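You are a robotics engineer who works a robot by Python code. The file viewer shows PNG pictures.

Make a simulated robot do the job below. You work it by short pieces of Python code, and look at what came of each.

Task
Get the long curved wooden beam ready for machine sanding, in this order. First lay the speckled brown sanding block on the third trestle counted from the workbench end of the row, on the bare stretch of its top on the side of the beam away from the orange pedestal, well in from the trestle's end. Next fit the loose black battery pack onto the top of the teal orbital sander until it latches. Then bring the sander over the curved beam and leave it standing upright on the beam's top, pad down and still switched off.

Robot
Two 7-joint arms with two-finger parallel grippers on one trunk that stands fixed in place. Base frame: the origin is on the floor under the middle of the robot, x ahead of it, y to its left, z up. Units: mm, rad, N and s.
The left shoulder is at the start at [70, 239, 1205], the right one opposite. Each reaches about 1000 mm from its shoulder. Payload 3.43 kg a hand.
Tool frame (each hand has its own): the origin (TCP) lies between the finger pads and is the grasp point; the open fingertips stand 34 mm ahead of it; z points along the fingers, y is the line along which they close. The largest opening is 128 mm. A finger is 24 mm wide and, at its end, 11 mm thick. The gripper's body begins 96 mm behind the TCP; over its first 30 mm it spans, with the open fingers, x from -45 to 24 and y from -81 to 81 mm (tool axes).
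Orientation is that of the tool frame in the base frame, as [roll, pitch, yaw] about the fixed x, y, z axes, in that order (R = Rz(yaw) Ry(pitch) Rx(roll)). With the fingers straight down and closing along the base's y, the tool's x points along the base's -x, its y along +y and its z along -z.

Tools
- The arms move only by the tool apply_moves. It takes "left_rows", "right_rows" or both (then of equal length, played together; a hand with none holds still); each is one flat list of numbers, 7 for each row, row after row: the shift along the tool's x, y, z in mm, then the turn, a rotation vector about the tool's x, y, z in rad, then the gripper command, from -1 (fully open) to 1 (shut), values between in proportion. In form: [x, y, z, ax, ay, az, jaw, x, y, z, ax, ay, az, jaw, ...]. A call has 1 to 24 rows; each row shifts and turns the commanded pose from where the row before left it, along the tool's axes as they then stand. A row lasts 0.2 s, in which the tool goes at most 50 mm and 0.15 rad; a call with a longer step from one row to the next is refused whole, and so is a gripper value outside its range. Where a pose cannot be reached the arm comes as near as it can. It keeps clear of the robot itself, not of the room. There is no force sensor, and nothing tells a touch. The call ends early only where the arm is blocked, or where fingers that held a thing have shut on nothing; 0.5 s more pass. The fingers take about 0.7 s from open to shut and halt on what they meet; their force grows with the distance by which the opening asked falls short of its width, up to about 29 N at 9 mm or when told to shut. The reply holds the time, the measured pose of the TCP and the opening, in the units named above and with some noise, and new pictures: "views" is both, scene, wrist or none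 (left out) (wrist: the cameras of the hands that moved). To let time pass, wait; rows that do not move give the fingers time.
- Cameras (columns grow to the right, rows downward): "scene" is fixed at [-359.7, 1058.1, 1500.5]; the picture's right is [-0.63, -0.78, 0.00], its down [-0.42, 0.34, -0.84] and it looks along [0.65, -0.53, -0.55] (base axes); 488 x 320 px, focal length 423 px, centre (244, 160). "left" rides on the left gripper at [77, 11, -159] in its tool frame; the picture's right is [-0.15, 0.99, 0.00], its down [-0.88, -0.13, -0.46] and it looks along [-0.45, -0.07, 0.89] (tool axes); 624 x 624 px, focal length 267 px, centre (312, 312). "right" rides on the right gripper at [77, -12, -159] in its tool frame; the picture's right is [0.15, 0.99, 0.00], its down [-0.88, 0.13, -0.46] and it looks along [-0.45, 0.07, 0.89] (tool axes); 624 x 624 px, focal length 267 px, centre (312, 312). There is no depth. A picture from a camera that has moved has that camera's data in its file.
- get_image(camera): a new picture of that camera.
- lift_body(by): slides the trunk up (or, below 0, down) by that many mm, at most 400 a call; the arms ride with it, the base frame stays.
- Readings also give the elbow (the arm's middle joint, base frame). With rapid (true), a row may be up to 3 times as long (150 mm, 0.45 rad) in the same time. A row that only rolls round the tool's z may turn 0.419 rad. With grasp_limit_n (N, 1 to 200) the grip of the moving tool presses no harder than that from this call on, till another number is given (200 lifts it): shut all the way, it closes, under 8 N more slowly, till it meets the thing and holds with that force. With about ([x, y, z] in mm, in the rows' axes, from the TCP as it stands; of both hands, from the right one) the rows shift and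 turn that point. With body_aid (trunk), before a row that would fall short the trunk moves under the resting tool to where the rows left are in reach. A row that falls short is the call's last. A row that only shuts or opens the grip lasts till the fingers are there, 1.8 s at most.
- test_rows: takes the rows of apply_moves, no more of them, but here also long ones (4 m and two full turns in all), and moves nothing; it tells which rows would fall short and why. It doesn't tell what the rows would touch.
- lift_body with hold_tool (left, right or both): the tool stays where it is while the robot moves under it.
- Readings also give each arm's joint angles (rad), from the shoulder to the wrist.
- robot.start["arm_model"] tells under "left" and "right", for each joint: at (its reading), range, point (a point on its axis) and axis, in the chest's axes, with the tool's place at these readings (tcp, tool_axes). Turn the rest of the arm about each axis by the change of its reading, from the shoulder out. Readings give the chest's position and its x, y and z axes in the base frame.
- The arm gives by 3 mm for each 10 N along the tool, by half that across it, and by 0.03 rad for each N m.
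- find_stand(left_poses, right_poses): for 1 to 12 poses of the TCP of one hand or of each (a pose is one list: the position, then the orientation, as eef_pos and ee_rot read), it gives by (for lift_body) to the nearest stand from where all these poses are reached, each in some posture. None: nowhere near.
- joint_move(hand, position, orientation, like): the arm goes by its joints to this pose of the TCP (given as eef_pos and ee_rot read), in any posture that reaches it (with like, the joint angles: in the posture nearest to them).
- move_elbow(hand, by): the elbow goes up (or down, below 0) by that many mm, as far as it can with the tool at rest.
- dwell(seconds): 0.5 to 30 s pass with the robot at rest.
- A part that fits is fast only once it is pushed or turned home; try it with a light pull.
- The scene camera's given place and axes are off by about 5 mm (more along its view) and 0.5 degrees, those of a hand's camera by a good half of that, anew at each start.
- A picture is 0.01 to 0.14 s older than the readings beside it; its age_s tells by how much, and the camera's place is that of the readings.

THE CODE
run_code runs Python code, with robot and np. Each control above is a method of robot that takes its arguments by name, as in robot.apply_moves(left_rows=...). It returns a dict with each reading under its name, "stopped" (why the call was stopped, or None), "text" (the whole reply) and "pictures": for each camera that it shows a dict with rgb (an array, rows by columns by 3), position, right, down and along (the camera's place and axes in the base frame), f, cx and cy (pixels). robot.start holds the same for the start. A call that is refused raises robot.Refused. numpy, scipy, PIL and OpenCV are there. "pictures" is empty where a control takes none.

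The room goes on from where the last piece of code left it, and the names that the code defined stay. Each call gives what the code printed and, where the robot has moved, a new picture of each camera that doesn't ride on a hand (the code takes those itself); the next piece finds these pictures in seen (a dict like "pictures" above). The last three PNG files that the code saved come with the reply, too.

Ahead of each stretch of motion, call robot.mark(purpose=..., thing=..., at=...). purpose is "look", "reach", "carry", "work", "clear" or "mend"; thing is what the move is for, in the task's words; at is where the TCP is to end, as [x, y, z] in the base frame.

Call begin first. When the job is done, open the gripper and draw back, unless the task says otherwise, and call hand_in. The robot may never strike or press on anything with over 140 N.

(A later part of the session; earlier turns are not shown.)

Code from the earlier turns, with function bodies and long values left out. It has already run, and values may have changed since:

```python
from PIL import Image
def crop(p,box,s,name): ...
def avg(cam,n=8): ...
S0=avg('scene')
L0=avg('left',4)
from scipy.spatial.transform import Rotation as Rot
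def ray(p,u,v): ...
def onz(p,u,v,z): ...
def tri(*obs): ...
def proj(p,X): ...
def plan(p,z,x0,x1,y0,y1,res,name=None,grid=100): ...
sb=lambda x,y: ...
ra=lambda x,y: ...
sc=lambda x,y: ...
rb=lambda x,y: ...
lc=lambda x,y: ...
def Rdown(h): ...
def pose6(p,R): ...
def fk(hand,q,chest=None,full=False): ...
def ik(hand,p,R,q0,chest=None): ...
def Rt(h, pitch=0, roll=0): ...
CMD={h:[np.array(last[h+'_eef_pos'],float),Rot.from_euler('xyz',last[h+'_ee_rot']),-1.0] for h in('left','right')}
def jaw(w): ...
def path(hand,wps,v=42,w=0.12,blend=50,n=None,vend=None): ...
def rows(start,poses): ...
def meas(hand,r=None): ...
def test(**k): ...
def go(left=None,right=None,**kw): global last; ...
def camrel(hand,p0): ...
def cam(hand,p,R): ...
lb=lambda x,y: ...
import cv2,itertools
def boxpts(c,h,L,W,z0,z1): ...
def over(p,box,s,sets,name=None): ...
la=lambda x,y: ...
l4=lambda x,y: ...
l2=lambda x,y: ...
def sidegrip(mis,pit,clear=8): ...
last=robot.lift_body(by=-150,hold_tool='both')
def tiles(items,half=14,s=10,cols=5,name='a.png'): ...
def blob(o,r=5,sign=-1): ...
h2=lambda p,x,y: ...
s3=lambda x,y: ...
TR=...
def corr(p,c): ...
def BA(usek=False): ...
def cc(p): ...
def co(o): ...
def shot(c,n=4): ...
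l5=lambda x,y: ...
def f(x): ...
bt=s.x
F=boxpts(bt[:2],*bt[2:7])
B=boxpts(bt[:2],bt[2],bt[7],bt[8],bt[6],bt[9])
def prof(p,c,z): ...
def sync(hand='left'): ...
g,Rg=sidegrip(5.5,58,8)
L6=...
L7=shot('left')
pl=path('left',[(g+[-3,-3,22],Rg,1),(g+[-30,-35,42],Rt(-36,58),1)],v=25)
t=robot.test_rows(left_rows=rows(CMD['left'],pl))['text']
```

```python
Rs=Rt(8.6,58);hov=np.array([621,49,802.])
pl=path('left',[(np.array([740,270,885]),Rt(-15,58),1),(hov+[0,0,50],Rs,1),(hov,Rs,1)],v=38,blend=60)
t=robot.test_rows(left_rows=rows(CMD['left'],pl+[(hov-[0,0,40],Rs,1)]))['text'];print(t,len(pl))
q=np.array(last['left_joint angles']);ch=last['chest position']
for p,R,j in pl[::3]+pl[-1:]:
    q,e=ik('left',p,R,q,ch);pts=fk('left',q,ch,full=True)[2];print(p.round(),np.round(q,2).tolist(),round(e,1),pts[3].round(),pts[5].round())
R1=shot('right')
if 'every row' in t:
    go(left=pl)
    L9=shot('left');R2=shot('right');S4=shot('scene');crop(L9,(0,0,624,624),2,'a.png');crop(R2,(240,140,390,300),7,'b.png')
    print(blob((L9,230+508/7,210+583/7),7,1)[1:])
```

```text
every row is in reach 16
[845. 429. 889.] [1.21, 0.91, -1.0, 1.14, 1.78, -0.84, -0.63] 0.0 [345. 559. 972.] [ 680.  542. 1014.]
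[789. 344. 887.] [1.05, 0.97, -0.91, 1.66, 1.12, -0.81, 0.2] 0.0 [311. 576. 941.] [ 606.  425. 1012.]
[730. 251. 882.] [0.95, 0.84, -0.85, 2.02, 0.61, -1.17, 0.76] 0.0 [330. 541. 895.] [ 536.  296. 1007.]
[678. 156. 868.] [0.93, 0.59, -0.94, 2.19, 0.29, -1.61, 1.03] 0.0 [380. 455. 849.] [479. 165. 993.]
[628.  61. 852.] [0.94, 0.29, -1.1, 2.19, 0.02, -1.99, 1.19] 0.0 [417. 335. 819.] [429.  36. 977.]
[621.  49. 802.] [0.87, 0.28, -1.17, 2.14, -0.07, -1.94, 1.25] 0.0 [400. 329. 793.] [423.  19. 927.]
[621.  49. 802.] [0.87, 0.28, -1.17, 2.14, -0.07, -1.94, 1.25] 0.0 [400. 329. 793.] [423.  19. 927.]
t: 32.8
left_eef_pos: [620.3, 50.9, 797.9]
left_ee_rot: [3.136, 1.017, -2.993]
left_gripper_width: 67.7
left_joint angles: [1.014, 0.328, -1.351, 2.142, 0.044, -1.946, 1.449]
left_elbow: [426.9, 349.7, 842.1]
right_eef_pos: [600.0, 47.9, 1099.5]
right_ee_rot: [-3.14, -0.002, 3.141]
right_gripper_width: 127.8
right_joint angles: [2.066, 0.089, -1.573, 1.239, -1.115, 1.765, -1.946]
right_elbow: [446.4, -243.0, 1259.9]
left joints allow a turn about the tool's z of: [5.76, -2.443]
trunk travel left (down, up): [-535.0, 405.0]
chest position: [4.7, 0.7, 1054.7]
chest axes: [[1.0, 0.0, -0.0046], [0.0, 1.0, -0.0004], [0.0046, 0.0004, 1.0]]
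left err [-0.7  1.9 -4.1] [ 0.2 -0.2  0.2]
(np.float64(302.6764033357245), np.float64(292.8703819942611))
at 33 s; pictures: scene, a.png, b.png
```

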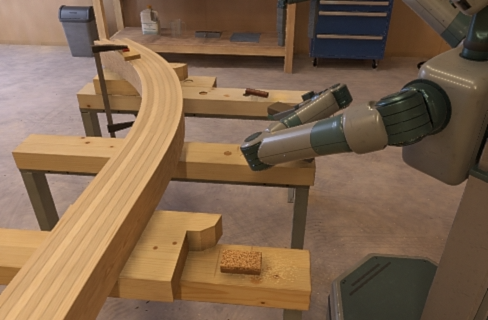

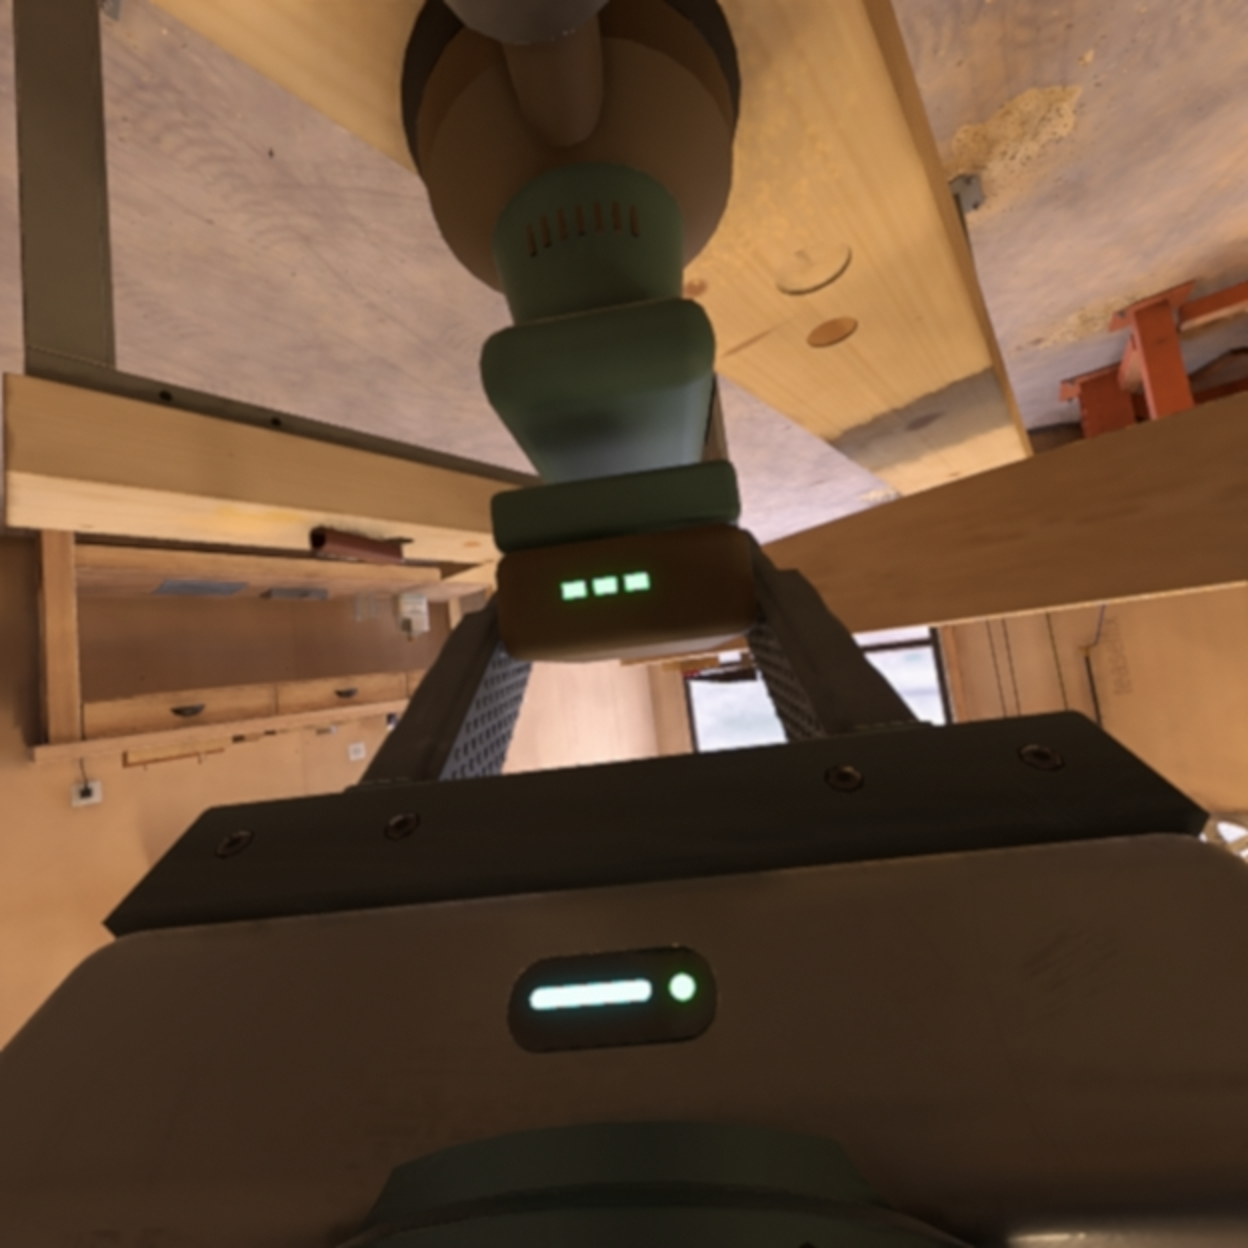

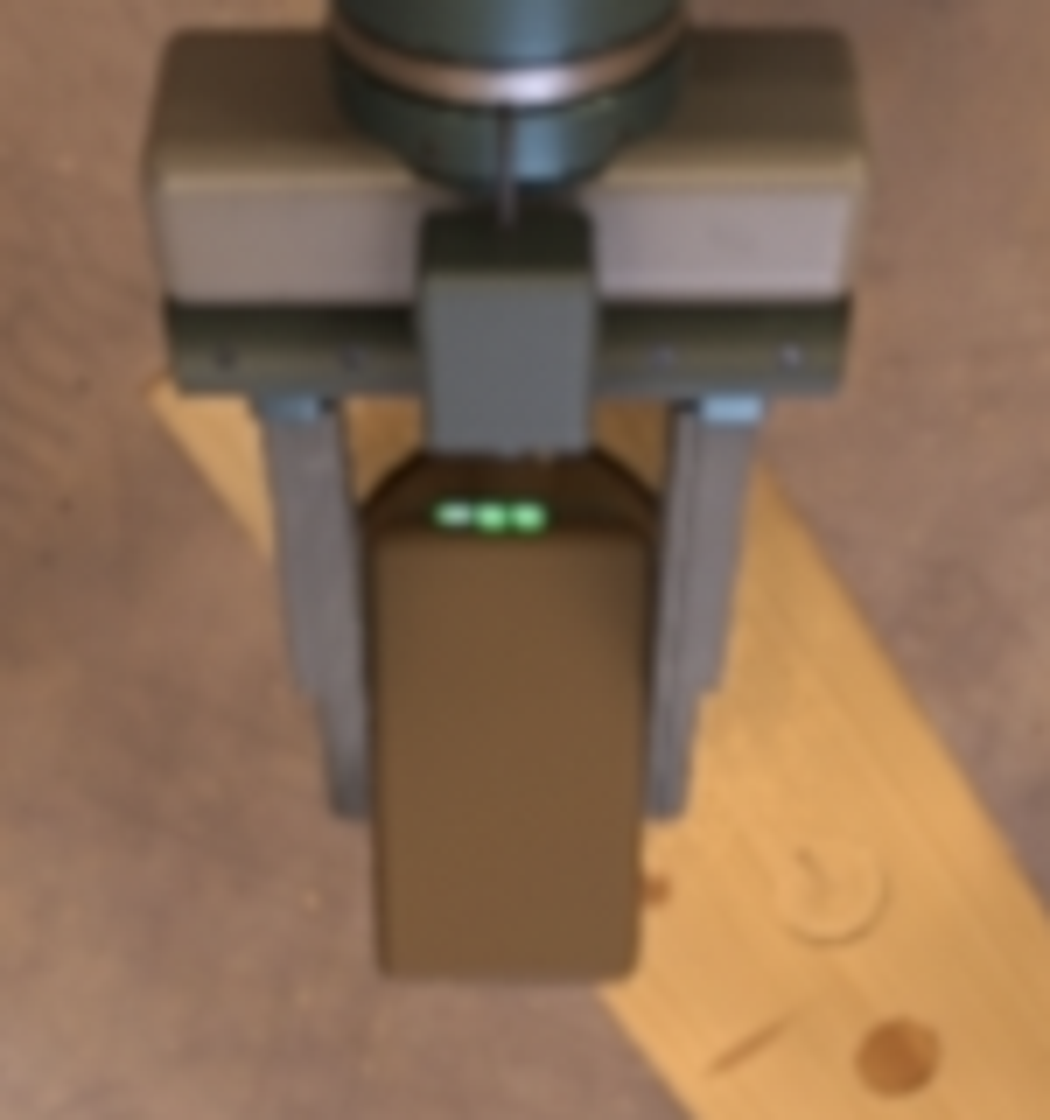

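```python
from scipy.spatial import ConvexHull
rng=np.random.default_rng(0);SP=rng.normal(size=(300,3));SP/=np.linalg.norm(SP,axis=1)[:,None]
def rbox(c,R,dims,r):
    P_=np.array(list(itertools.product(*[(-d/2+r,d/2-r) for d in dims])))
    return R.apply((P_[:,None]+r*SP[None]).reshape(-1,3))+c
def sil(p,X):
    uv=proj(p,X);return X[ConvexHull(uv).vertices]
Rz=lambda h:Rot.from_euler('z',h,degrees=True)
led=tri(co((L9,302.68,292.87)),co((R2,240+491/7,140+516/7)));print('LED',led)
led0=tri(*map(co,[TR['LED'][0],TR['LED'][1],blob(h2(L6,697,573),7,1)]));print(led0, Rz(bt[2]).inv().apply(led0[0]-[bt[0],bt[1],812.5]))
cap=rbox([635,53,725],Rz(8.6),(96,68,25),9)
Cn=np.array([634,53,765.5])
foot=rbox(Cn+[0,0,8],Rz(8.8),(103,67,16),3);body=rbox(Cn+[0,0,31],Rz(8.8),(108,68,30),5)
over(cc(L9),(225,130,395,340),5,[sil(cc(L9),X) for X in(cap,foot,body)],'a.png')
a=over(cc(R1),(275,190,350,290),8,[sil(cc(R1),cap)]);b=over(cc(R2),(275,190,350,290),8,[sil(cc(R2),X) for X in(cap,foot,body)])
Image.fromarray(np.hstack([a,b])).save('b.png')
a=over(cc(S0),(260,110,310,160),12,[sil(cc(S0),cap)]);b=over(cc(L0),(90,335,140,385),12,[sil(cc(L0),cap)])
Image.fromarray(np.hstack([a,b])).save('c.png')
```

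```text
LED (array([582.1,  39.7, 793.9]), [0.1, 0.1])
(array([863.4, 518.3, 842.7]), [0.4, 0.2, 0.3]) [-55.9  -3.6  30.2]
at 33 s; pictures: a.png, b.png, c.png
```

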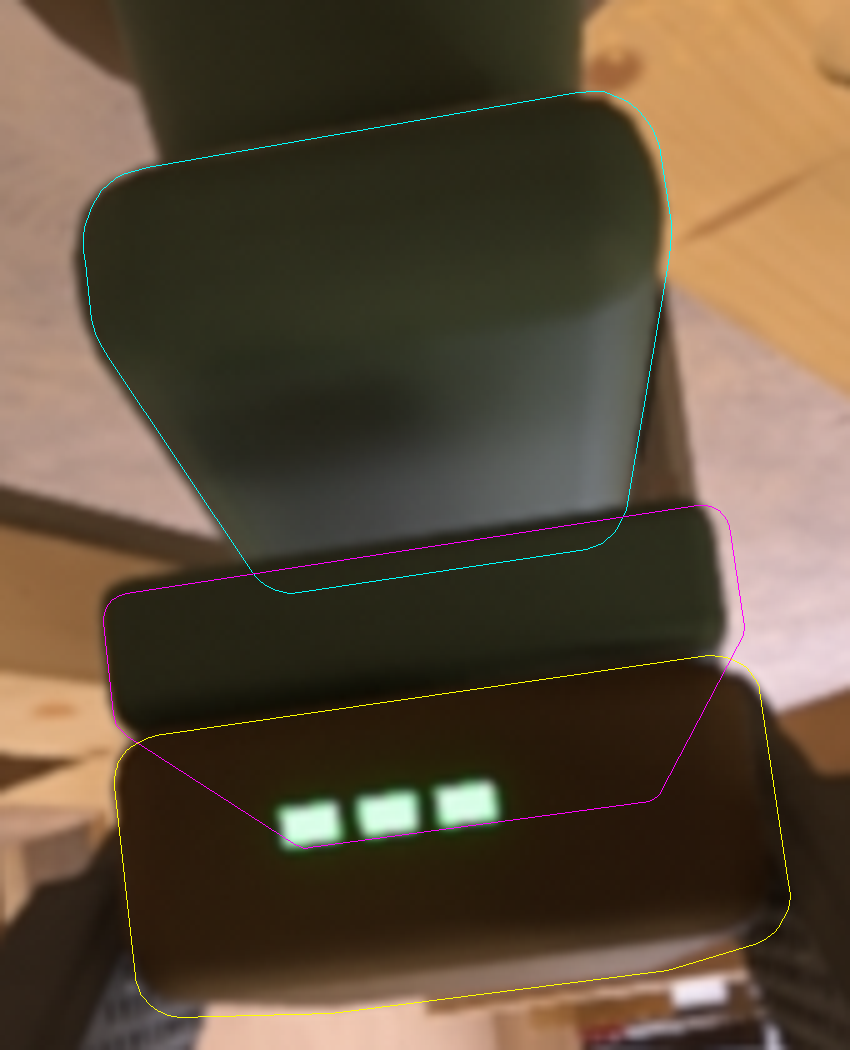

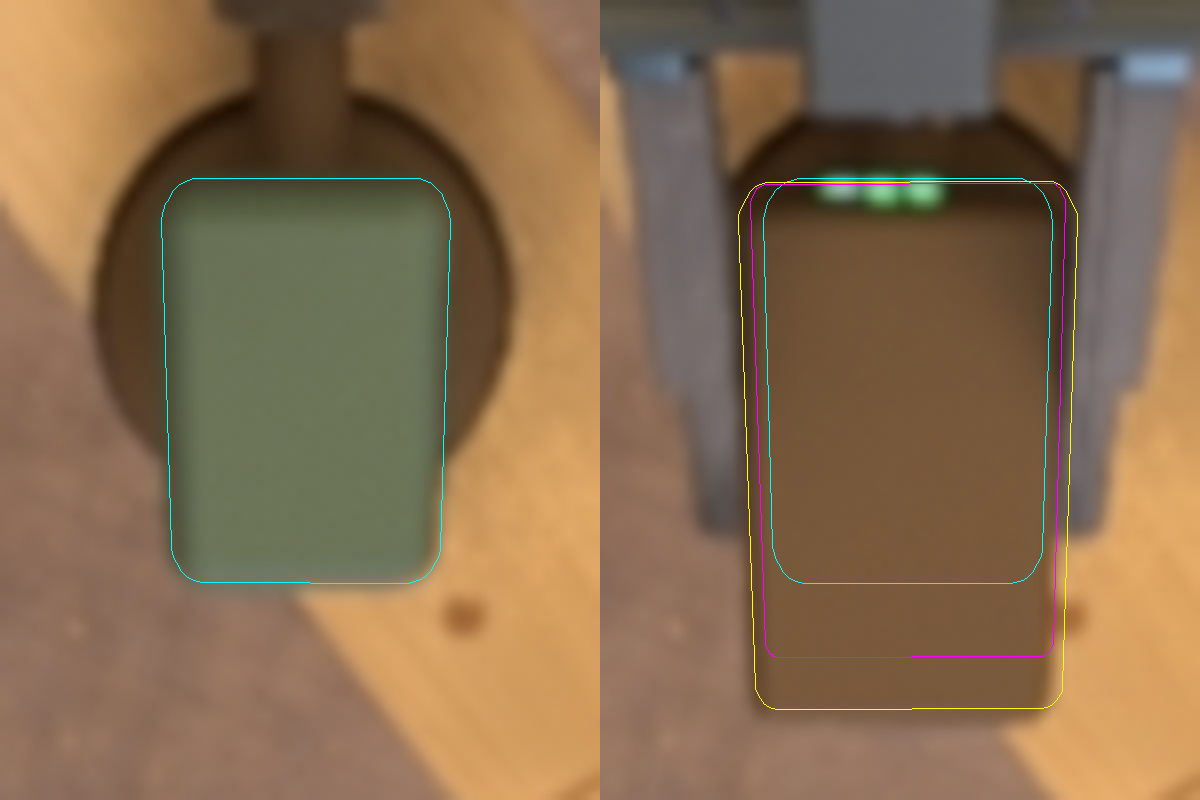

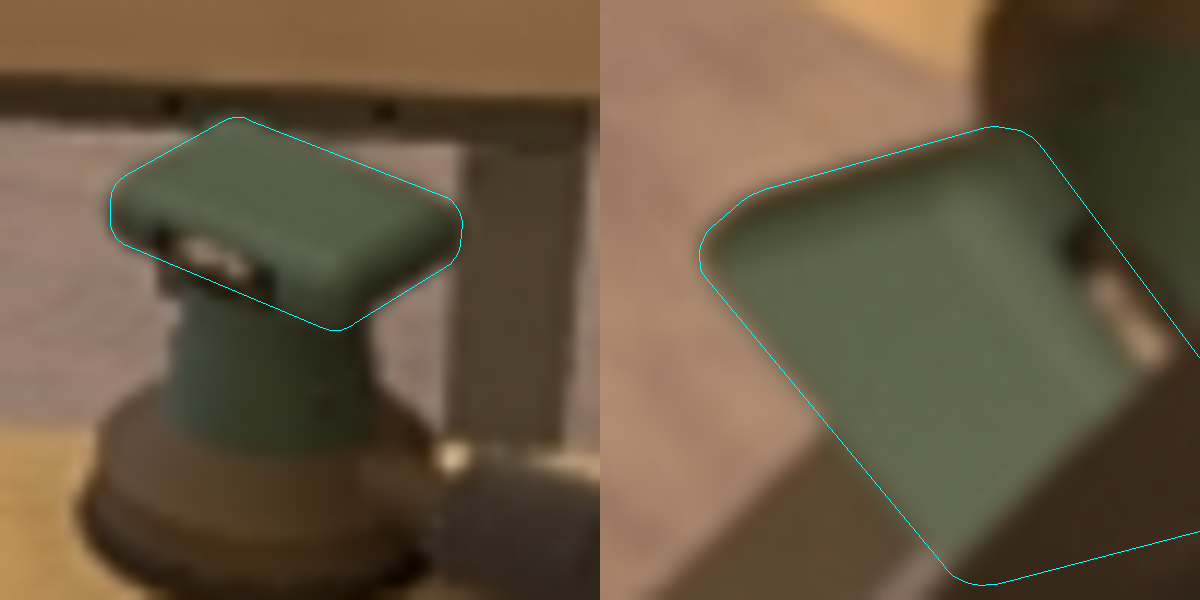

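```python
seat=np.array([620,49,775.5])
pl=[(seat+[0,0,dz],Rs,1.0) for dz in (19,11,5,1,-1.5,-3.5,-4.5,-4.5)]
t=robot.test_rows(left_rows=rows(CMD['left'],pl))['text'];print(t)
robot.mark(purpose='work',thing='loose black battery pack',at=[620,51,771])
go(left=pl)
L10=shot('left');R3=shot('right');over(cc(L10),(190,10,420,350),3,[sil(cc(L10),cap)],'a.png');crop(R3,(240,140,390,300),6,'b.png')
print(blob((L10,230+508/7,210+583/7),7,1)[1:])
```

```text
every row is in reach
t: 34.6
left_eef_pos: [618.6, 50.8, 774.1]
left_ee_rot: [-3.136, 1.014, -2.988]
left_gripper_width: 67.7
left_joint angles: [0.97, 0.337, -1.372, 2.121, 0.0, -1.904, 1.463]
left_elbow: [415.4, 348.7, 827.4]
right_eef_pos: [600.9, 48.7, 1099.4]
right_ee_rot: [-3.14, -0.002, 3.141]
right_gripper_width: 127.8
right_joint angles: [2.066, 0.089, -1.573, 1.237, -1.115, 1.765, -1.948]
right_elbow: [449.0, -249.4, 1258.6]
left joints allow a turn about the tool's z of: [5.76, -2.443]
trunk travel left (down, up): [-535.0, 405.0]
chest position: [4.5, 0.5, 1054.2]
chest axes: [[1.0, 0.0, -0.0036], [0.0, 1.0, -0.0004], [0.0036, 0.0004, 1.0]]
left err [-1.4  1.8  3.1] [-0.2 -0.1 -0.1]
(np.float64(302.6816006673105), np.float64(292.91928615330573))
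at 35 s; pictures: scene, a.png, b.png
```

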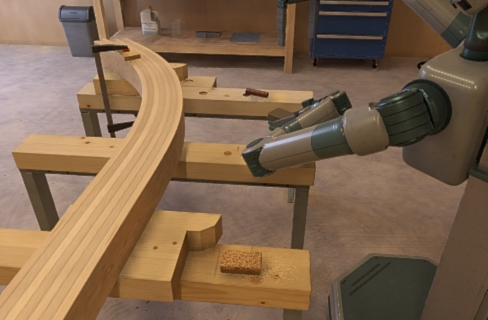

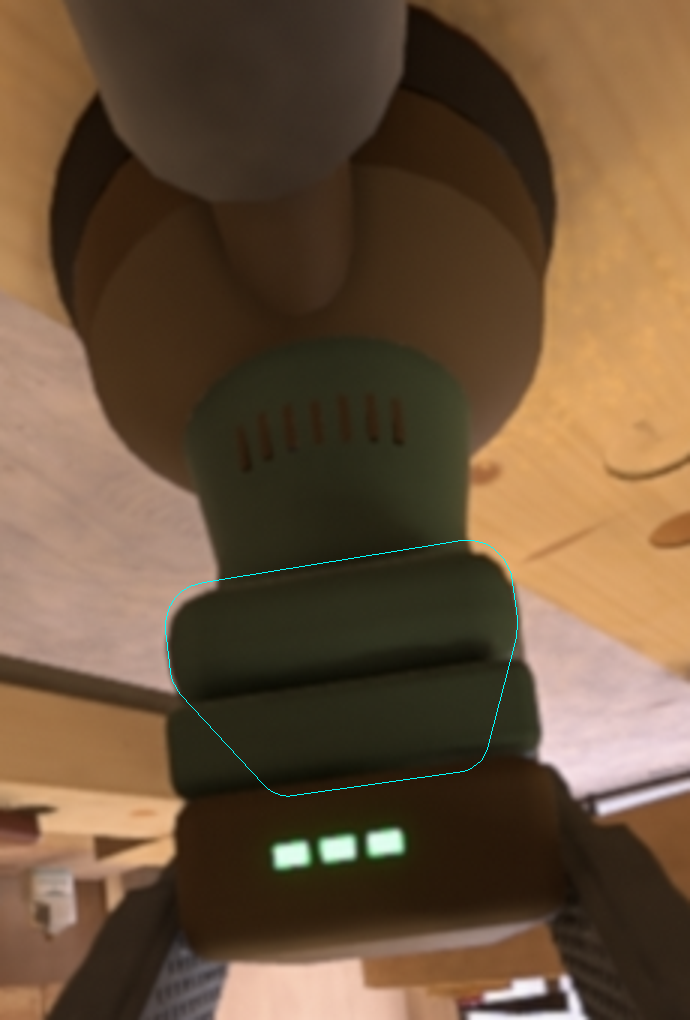

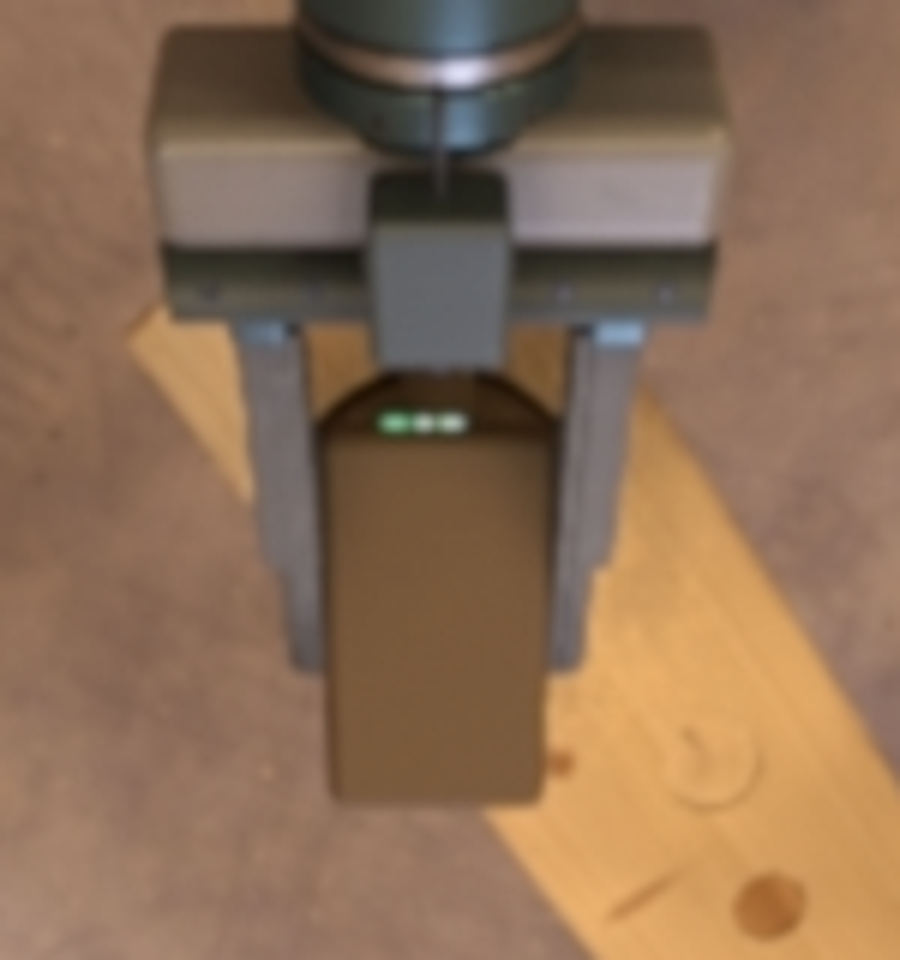

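```python
robot.mark(purpose='work',thing='loose black battery pack',at=[620,51,783])
go(left=[(seat+[0,0,dz],Rs,1.0) for dz in (-1,3,8,12,14)])
L11=shot('left');R4=shot('right')
a=over(cc(L10),(190,10,420,350),3,[sil(cc(L10),cap)]);b=over(cc(L11),(190,10,420,350),3,[sil(cc(L11),cap)])
Image.fromarray(np.hstack([a,b])).save('a.png')
print(blob((L11,230+508/7,210+583/7),7,1)[1:])
```

```text
t: 36.0
left_eef_pos: [618.0, 49.8, 785.6]
left_ee_rot: [3.141, 1.013, -2.996]
left_gripper_width: 67.7
left_joint angles: [0.995, 0.335, -1.363, 2.135, 0.028, -1.927, 1.457]
left_elbow: [419.5, 349.5, 835.4]
right_eef_pos: [601.4, 48.9, 1099.3]
right_ee_rot: [-3.14, -0.002, 3.141]
right_gripper_width: 127.8
right_joint angles: [2.066, 0.089, -1.573, 1.241, -1.115, 1.763, -1.946]
right_elbow: [446.7, -244.2, 1257.9]
left joints allow a turn about the tool's z of: [5.76, -2.443]
trunk travel left (down, up): [-535.0, 405.0]
chest position: [4.9, 1.7, 1056.1]
chest axes: [[1.0, 0.0, -0.0047], [0.0, 1.0, -0.0005], [0.0047, 0.0005, 1.0]]
left err [-2.   0.8 -3.9] [ 0.  -0.  -0.2]
(np.float64(302.6779889944972), np.float64(292.9176755044189))
at 36 s; pictures: scene, a.png
```

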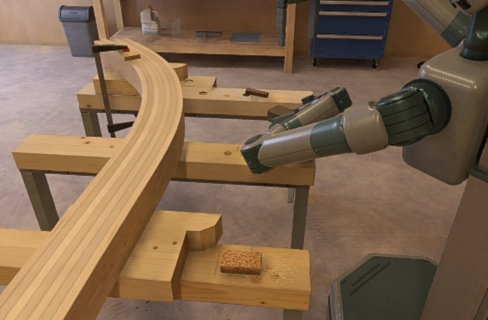

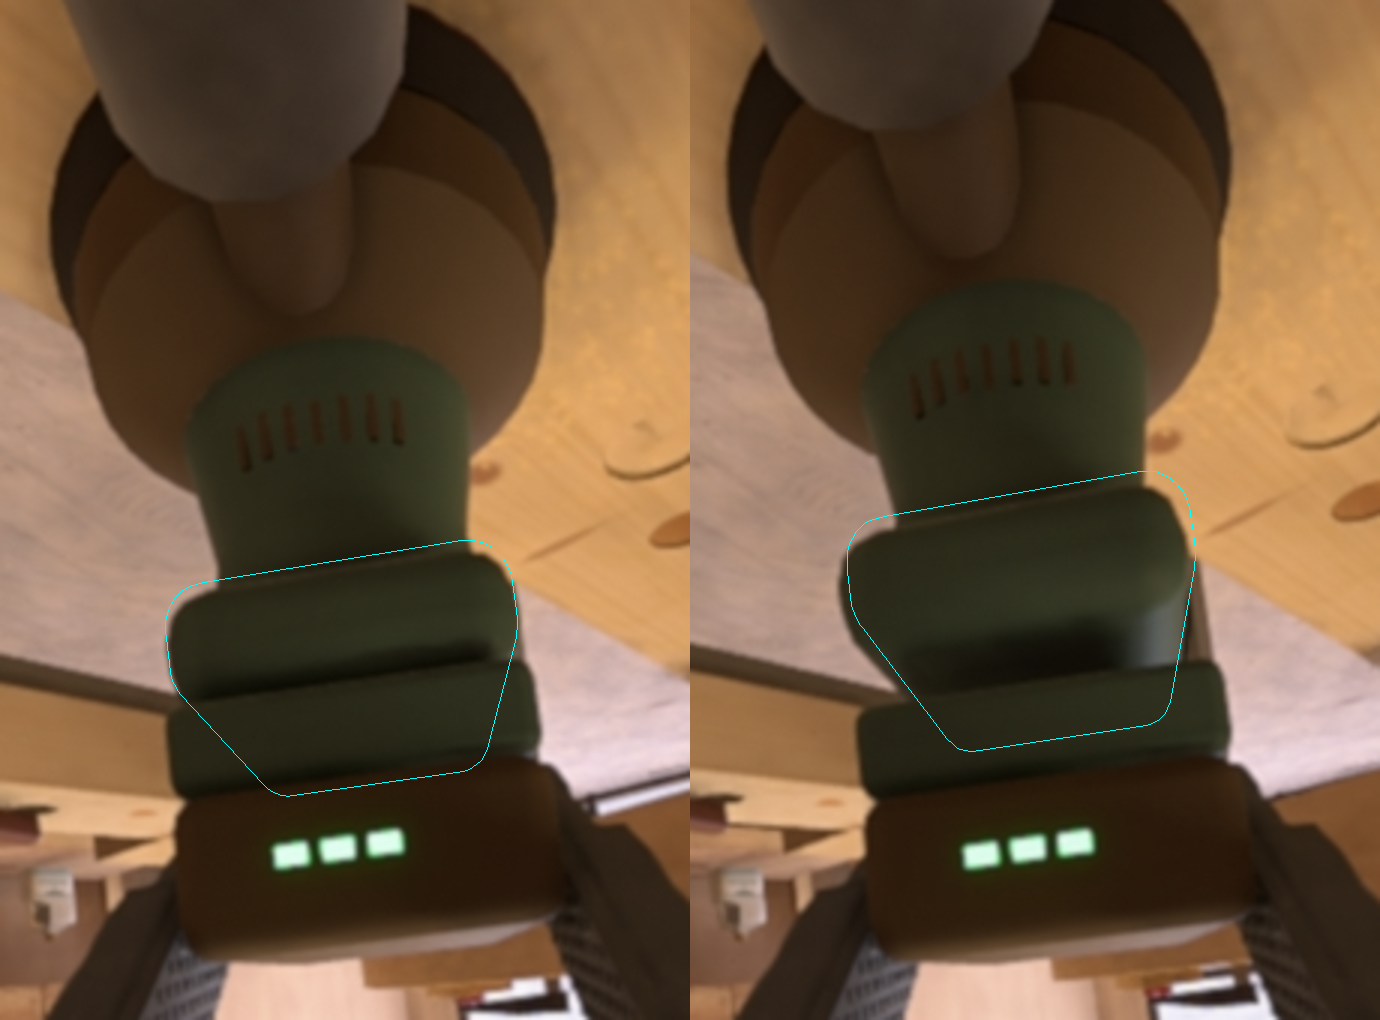

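```python
for nm,Lp,Rp_ in(('hover',L9,R2),('press',L10,R3),('pull',L11,R4)):
    gI=Rp_['rgb'].astype(float);w=np.clip(gI[200:222,298:322,1]-120,0,None);Y,X=np.mgrid[200:222,298:322]+.5
    o=(Rp_,(w*X).sum()/w.sum(),(w*Y).sum()/w.sum())
    l=tri(co(blob((Lp,302.6,293),7,1)),co(o));kn=blob((Rp_,240+897/7,140+1058/7),9)
    print(nm,o[1:],l,'centre',l[0]+Rz(8.7).apply([55,3.6,-30.2]),'knot',onz(*co(kn),613.6))
# track the left camera against the still room
g9=cv2.cvtColor(L9['rgb'],cv2.COLOR_RGB2GRAY)
pts0=np.array([[832,331],[188,710],[346,692],[87,793],[357,750],[166,396],[275,421],[583,220],[965,192],[1087,652]],np.float32)/2-.5
for Lp in(L10,L11):
    init=[]
    for (x,y),D in zip(pts0+.5,[400,3000,3000,3500,3500,700,700,200,1200,3000]):
        o,d=ray(cc(L9),x,y);init.append(proj(cc(Lp),o+d*D)-.5)
    init=np.array(init,np.float32)
    p1,st,er=cv2.calcOpticalFlowPyrLK(g9,cv2.cvtColor(Lp['rgb'],cv2.COLOR_RGB2GRAY),pts0,init.copy(),winSize=(19,19),maxLevel=1,flags=cv2.OPTFLOW_USE_INITIAL_FLOW)
    print((p1-init).round(1).tolist())
Image.fromarray(np.hstack([over(p_,(275,190,350,290),7,[]) for p_ in(R1,R3)])).save('a.png')
```

```text
hover (np.float64(311.1552686671319), np.float64(213.7260990928123)) (array([581.9,  40.5, 793.9]), [0.7, 0.7]) centre [635.7  52.4 763.7] knot [770.6 217.9 613.6]
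press (np.float64(310.83577533577534), np.float64(210.491452991453)) (array([578.5,  40.6, 770.9]), [0.2, 0.2]) centre [632.3  52.5 740.7] knot [769.7 218.2 613.6]
pull (np.float64(311.66089803554723), np.float64(211.49438727782976)) (array([579.6,  41.2, 784.7]), [0.3, 0.3]) centre [633.4  53.1 754.5] knot [770.5 217.7 613.6]
[[1.399999976158142, -0.0], [0.20000000298023224, 0.4000000059604645], [0.10000000149011612, 0.20000000298023224], [0.5, 0.10000000149011612], [-0.8999999761581421, -0.8999999761581421], [1.2000000476837158, 1.100000023841858], [1.0, 0.699999988079071], [2.5999999046325684, 11.300000190734863], [-0.4000000059604645, -0.10000000149011612], [4.699999809265137, -129.6999969482422]]
[[0.6000000238418579, 1.600000023841858], [-0.8999999761581421, 0.20000000298023224], [-0.699999988079071, 0.20000000298023224], [-0.8999999761581421, 0.10000000149011612], [-1.7999999523162842, -0.8999999761581421], [-0.30000001192092896, 1.0], [-0.10000000149011612, 0.8999999761581421], [-0.699999988079071, 4.5], [-0.6000000238418579, 1.2000000476837158], [2.0, -129.1999969482422]]
at 36 s; pictures: a.png
```

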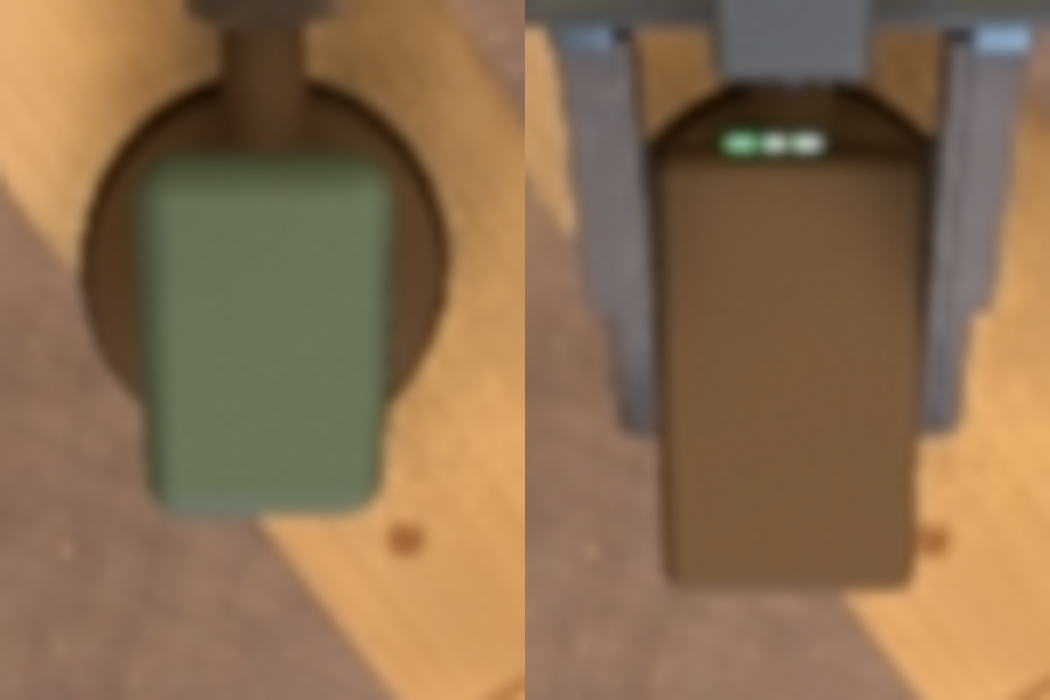

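```python
Rs2=Rt(8.6,58.5);seat=np.array([622.5,49.3,775.5])
pl=[(np.array([621,49,797.]),Rs,1.0),(np.array([622,49,804.]),Rs,1.0),(seat+[0,0,29],Rs,1.0)]+[(seat+[0,0,dz],Rs2,1.0) for dz in (21,12,5,1,-2,-5,-7,-8.5,-8.5,-8.5)]
t=robot.test_rows(left_rows=rows(CMD['left'],pl))['text'];print(t)
if 'every row' in t:
    robot.mark(purpose='work',thing='loose black battery pack',at=[621,51,771])
    go(left=pl)
    L12=shot('left');R5=shot('right')
    a=over(cc(L10),(190,10,420,350),3,[sil(cc(L10),cap)]);b=over(cc(L12),(190,10,420,350),3,[sil(cc(L12),cap)])
    Image.fromarray(np.hstack([a,b])).save('a.png')
    print(blob((L12,230+508/7,210+583/7),7,1)[1:])
    Image.fromarray(np.hstack([over(p_,(275,190,350,290),7,[]) for p_ in(R3,R5)])).save('b.png')
```

```text
every row is in reach
t: 38.6
left_eef_pos: [620.6, 51.2, 773.1]
left_ee_rot: [-3.137, 1.017, -2.988]
left_gripper_width: 67.7
left_joint angles: [0.976, 0.339, -1.375, 2.11, 0.003, -1.894, 1.468]
left_elbow: [418.8, 354.1, 828.7]
right_eef_pos: [600.6, 48.7, 1099.5]
right_ee_rot: [-3.14, -0.001, 3.141]
right_gripper_width: 127.8
right_joint angles: [2.065, 0.089, -1.574, 1.237, -1.117, 1.763, -1.948]
right_elbow: [448.6, -245.7, 1260.1]
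left joints allow a turn about the tool's z of: [5.76, -2.443]
trunk travel left (down, up): [-535.0, 405.0]
chest position: [1.8, 1.8, 1057.3]
chest axes: [[1.0, 0.0, -0.0028], [0.0, 1.0, -0.0004], [0.0028, 0.0004, 1.0]]
left err [-1.9  1.9  6.1] [-0.2  0.2 -0. ]
(np.float64(302.73773057201834), np.float64(293.15345941266565))
at 39 s; pictures: scene, a.png, b.png
```

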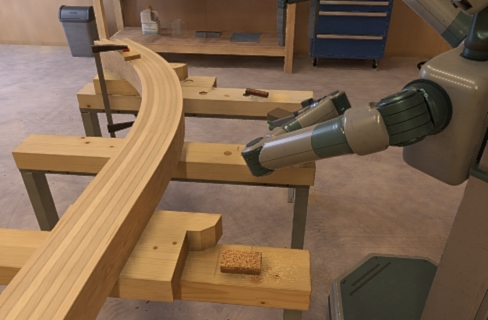

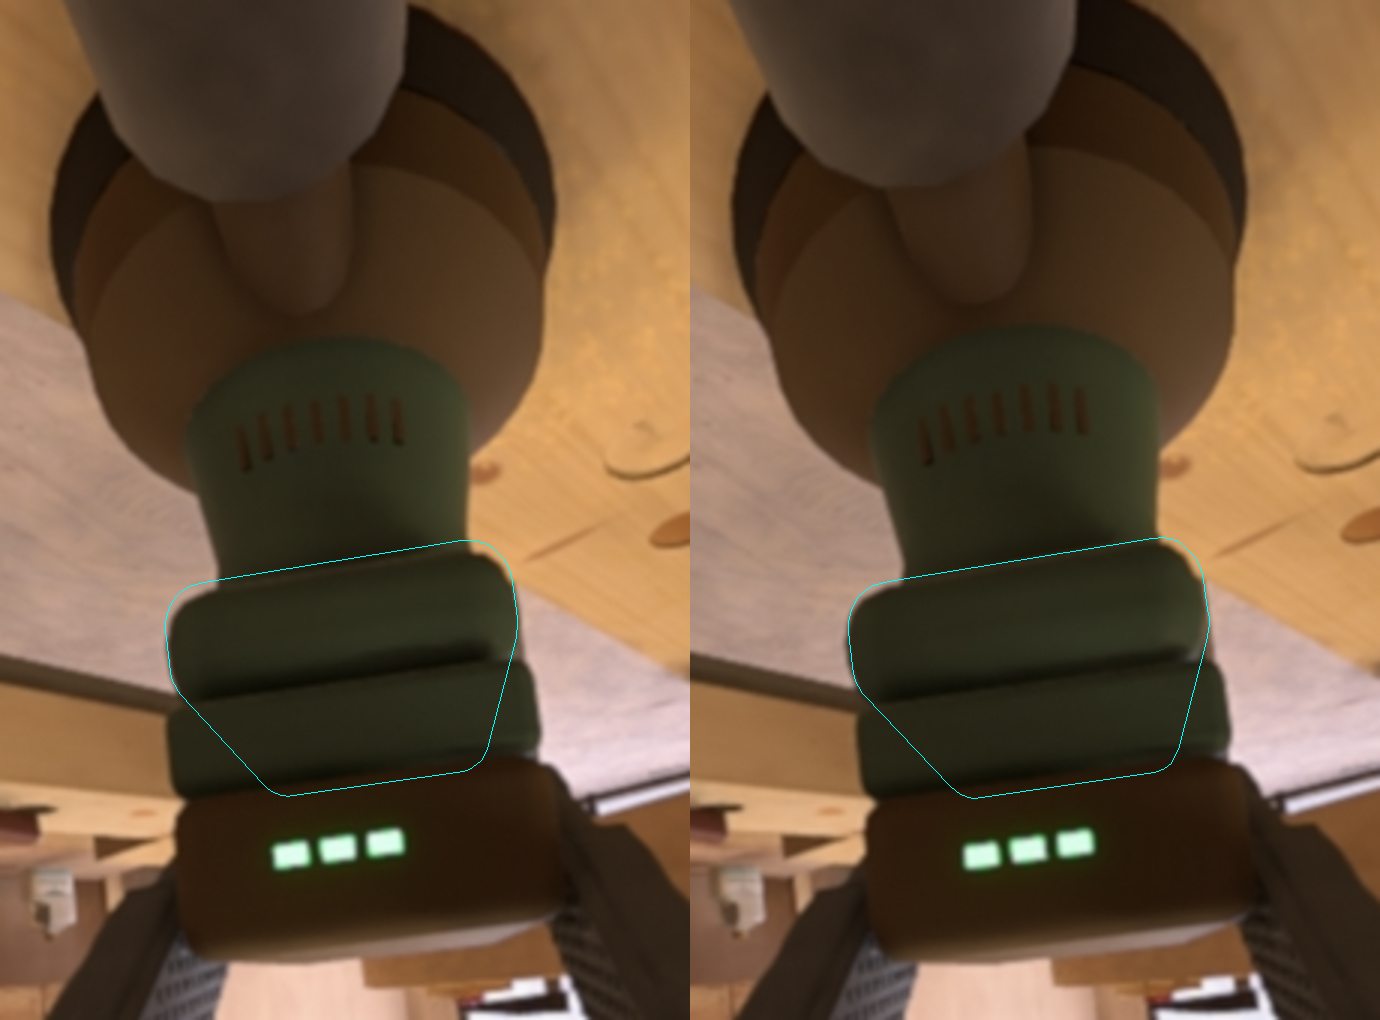

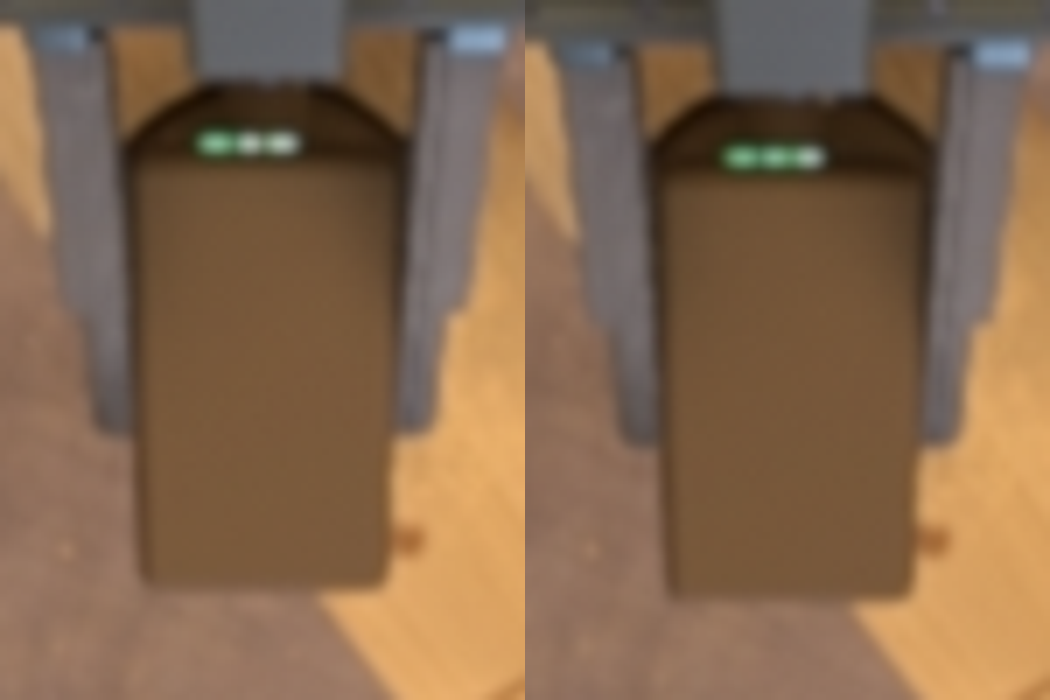

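```python
robot.mark(purpose='work',thing='loose black battery pack',at=[621,51,783])
go(left=[(seat+[0,0,dz],Rs2,1.0) for dz in (-10.5,-11,-11,-5,1,7,12,14)])
L13=shot('left');R6=shot('right')
a=over(cc(L12),(190,10,420,350),3,[sil(cc(L12),cap)]);b=over(cc(L13),(190,10,420,350),3,[sil(cc(L13),cap)])
Image.fromarray(np.hstack([a,b])).save('a.png')
print(blob((L13,230+508/7,210+583/7),7,1)[1:])
```

```text
t: 40.8
left_eef_pos: [620.7, 51.7, 786.6]
left_ee_rot: [3.14, 1.022, -2.994]
left_gripper_width: 67.7
left_joint angles: [0.99, 0.333, -1.358, 2.131, 0.014, -1.923, 1.449]
left_elbow: [419.6, 350.2, 835.7]
right_eef_pos: [601.4, 48.9, 1099.6]
right_ee_rot: [-3.14, -0.002, 3.141]
right_gripper_width: 127.8
right_joint angles: [2.066, 0.089, -1.573, 1.241, -1.115, 1.765, -1.946]
right_elbow: [444.7, -240.9, 1261.3]
left joints allow a turn about the tool's z of: [5.76, -2.443]
trunk travel left (down, up): [-535.0, 405.0]
chest position: [4.6, 2.1, 1055.5]
chest axes: [[1.0, 0.0, -0.0047], [0.0, 1.0, -0.0005], [0.0047, 0.0005, 1.0]]
left err [-1.8  2.4 -2.9] [ 0.1 -0.  -0.1]
(np.float64(302.8264837561704), np.float64(293.7305361037768))
at 41 s; pictures: scene, a.png
```

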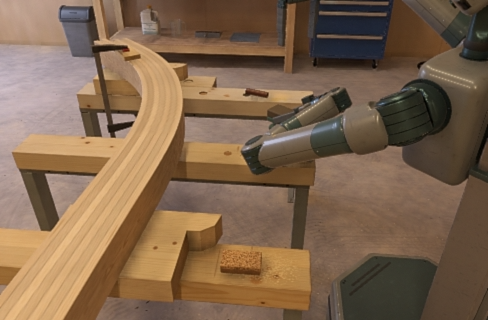

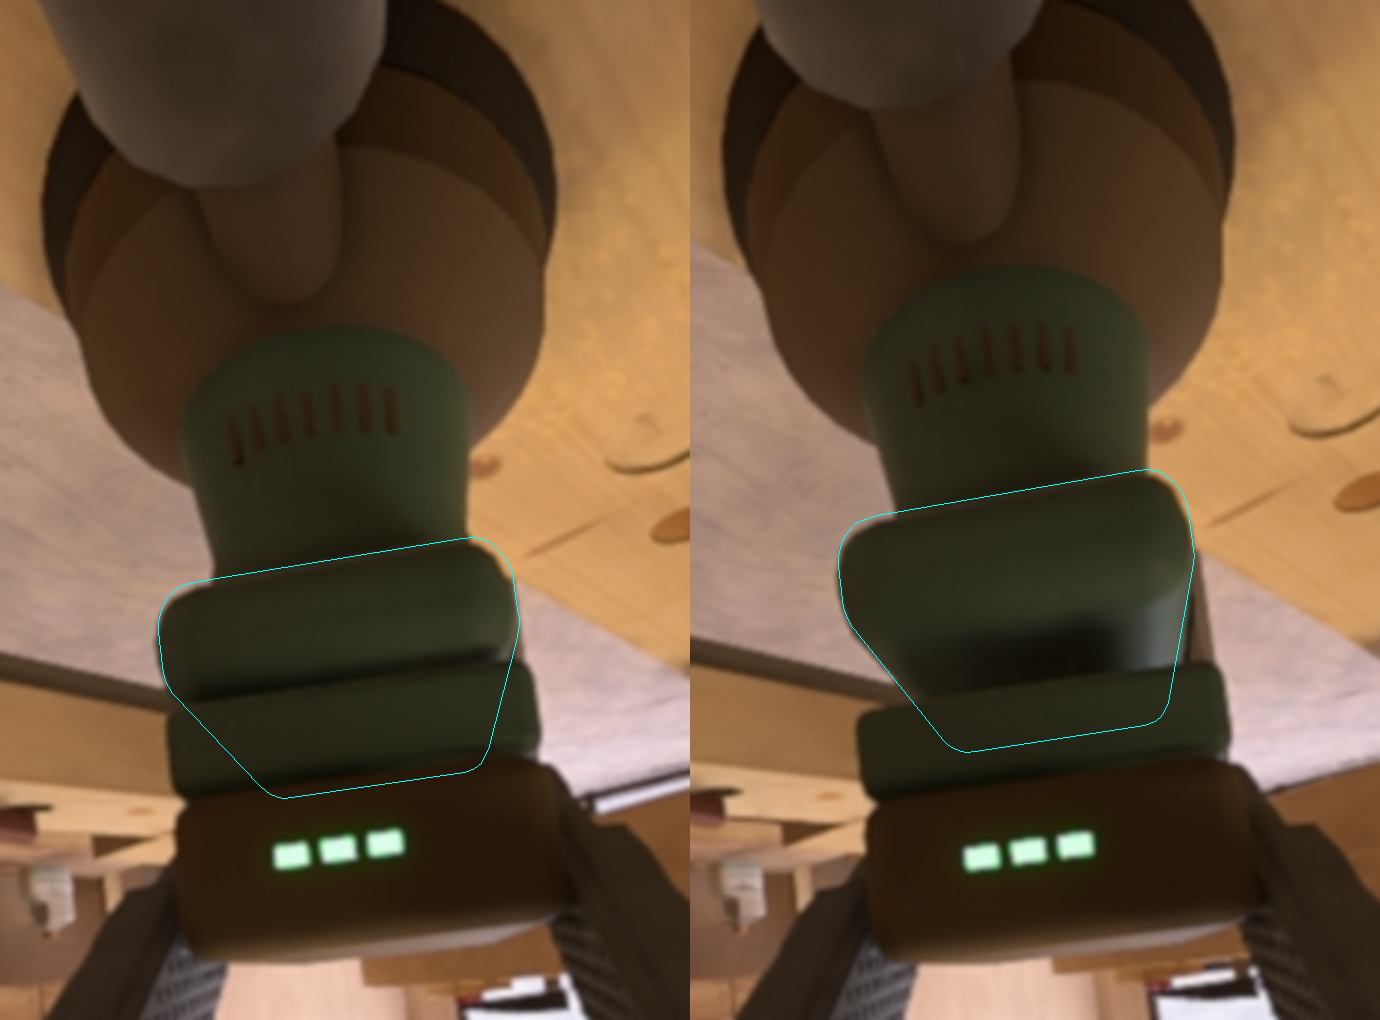

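```python
def gray(p): 
    g_=cv2.cvtColor(p['rgb'],cv2.COLOR_RGB2GRAY).astype(np.float32);g_=np.log(g_+8);return g_-cv2.GaussianBlur(g_,(0,0),6)
def match(pa,pb,X,half=10,sr=8):
    ua=proj(cc(pa),X);ub=proj(cc(pb),X);s=np.linalg.norm(X-pa['position'])/np.linalg.norm(X-pb['position'])
    def pat(p,uv,h,k): return cv2.warpAffine(gray(p),np.array([[k/4,0,uv[0]-.5-h*k],[0,k/4,uv[1]-.5-h*k]]),(8*h+1,8*h+1),flags=cv2.INTER_CUBIC|cv2.WARP_INVERSE_MAP)
    r=cv2.matchTemplate(pat(pb,ub,half+sr,1),pat(pa,ua,half,1/s),cv2.TM_CCOEFF_NORMED);_,m,_,l=cv2.minMaxLoc(r)
    return (np.array(l)/4-sr).tolist(),round(m,2)
o,d=ray(cc(L9),583/2,222/2);vent=o+d*(598-o[0])/d[0];print(vent)
feats={'vent':vent,'smallknot':onz(cc(L9),697/2,287/2,613.6),'A':onz(cc(L9),416,165.5,613.6),'ring':onz(cc(L9),415,137,613.6)}
for nm,Lp in(('press1',L10),('pull1',L11),('press2',L12),('pull2',L13)):
    print(nm,cc(Lp)['position'],{k:match(L9,Lp,X,28 if k=='vent' else 12) for k,X in feats.items()})
def bright(p,box,s,gam=0.55):
    im=over(p,box,s,[]);return (255*(im/255.)**gam).astype(np.uint8)
Image.fromarray(np.vstack([bright(p_,(230,185,385,285),7)[::-1,::-1] for p_ in(L10,L12)])).save('a.png')
Image.fromarray(np.hstack([bright(p_,(270,180,360,290),4,0.7) for p_ in(R1,R2,R4,R6)])).save('b.png')
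Image.fromarray(bright(L9,(190,0,390,340),4)[::-1,::-1]).save('c.png')
```

```text
[598.   47.6 680.8]
press1 [446.3  33.8 792.3] {'vent': ([2.5, 0.5], 0.53), 'smallknot': ([3.0, 4.0], 0.29), 'A': ([1.5, 0.75], 0.92), 'ring': ([2.25, 0.5], 0.97)}
pull1 [446.3  34.1 806.6] {'vent': ([-0.25, 3.5], 0.73), 'smallknot': ([8.0, -5.25], 0.33), 'A': ([0.5, 2.0], 0.97), 'ring': ([0.75, 2.25], 0.99)}
press2 [449.7  34.8 790.6] {'vent': ([1.0, -0.75], 0.53), 'smallknot': ([2.75, 3.25], 0.28), 'A': ([0.75, 0.0], 0.93), 'ring': ([1.5, -0.25], 0.97)}
pull2 [448.4  35.  803.8] {'vent': ([1.75, 0.5], 0.75), 'smallknot': ([-1.0, 8.0], 0.46), 'A': ([1.75, 0.25], 0.98), 'ring': ([2.0, 0.25], 0.98)}
at 41 s; pictures: a.png, b.png, c.png
```

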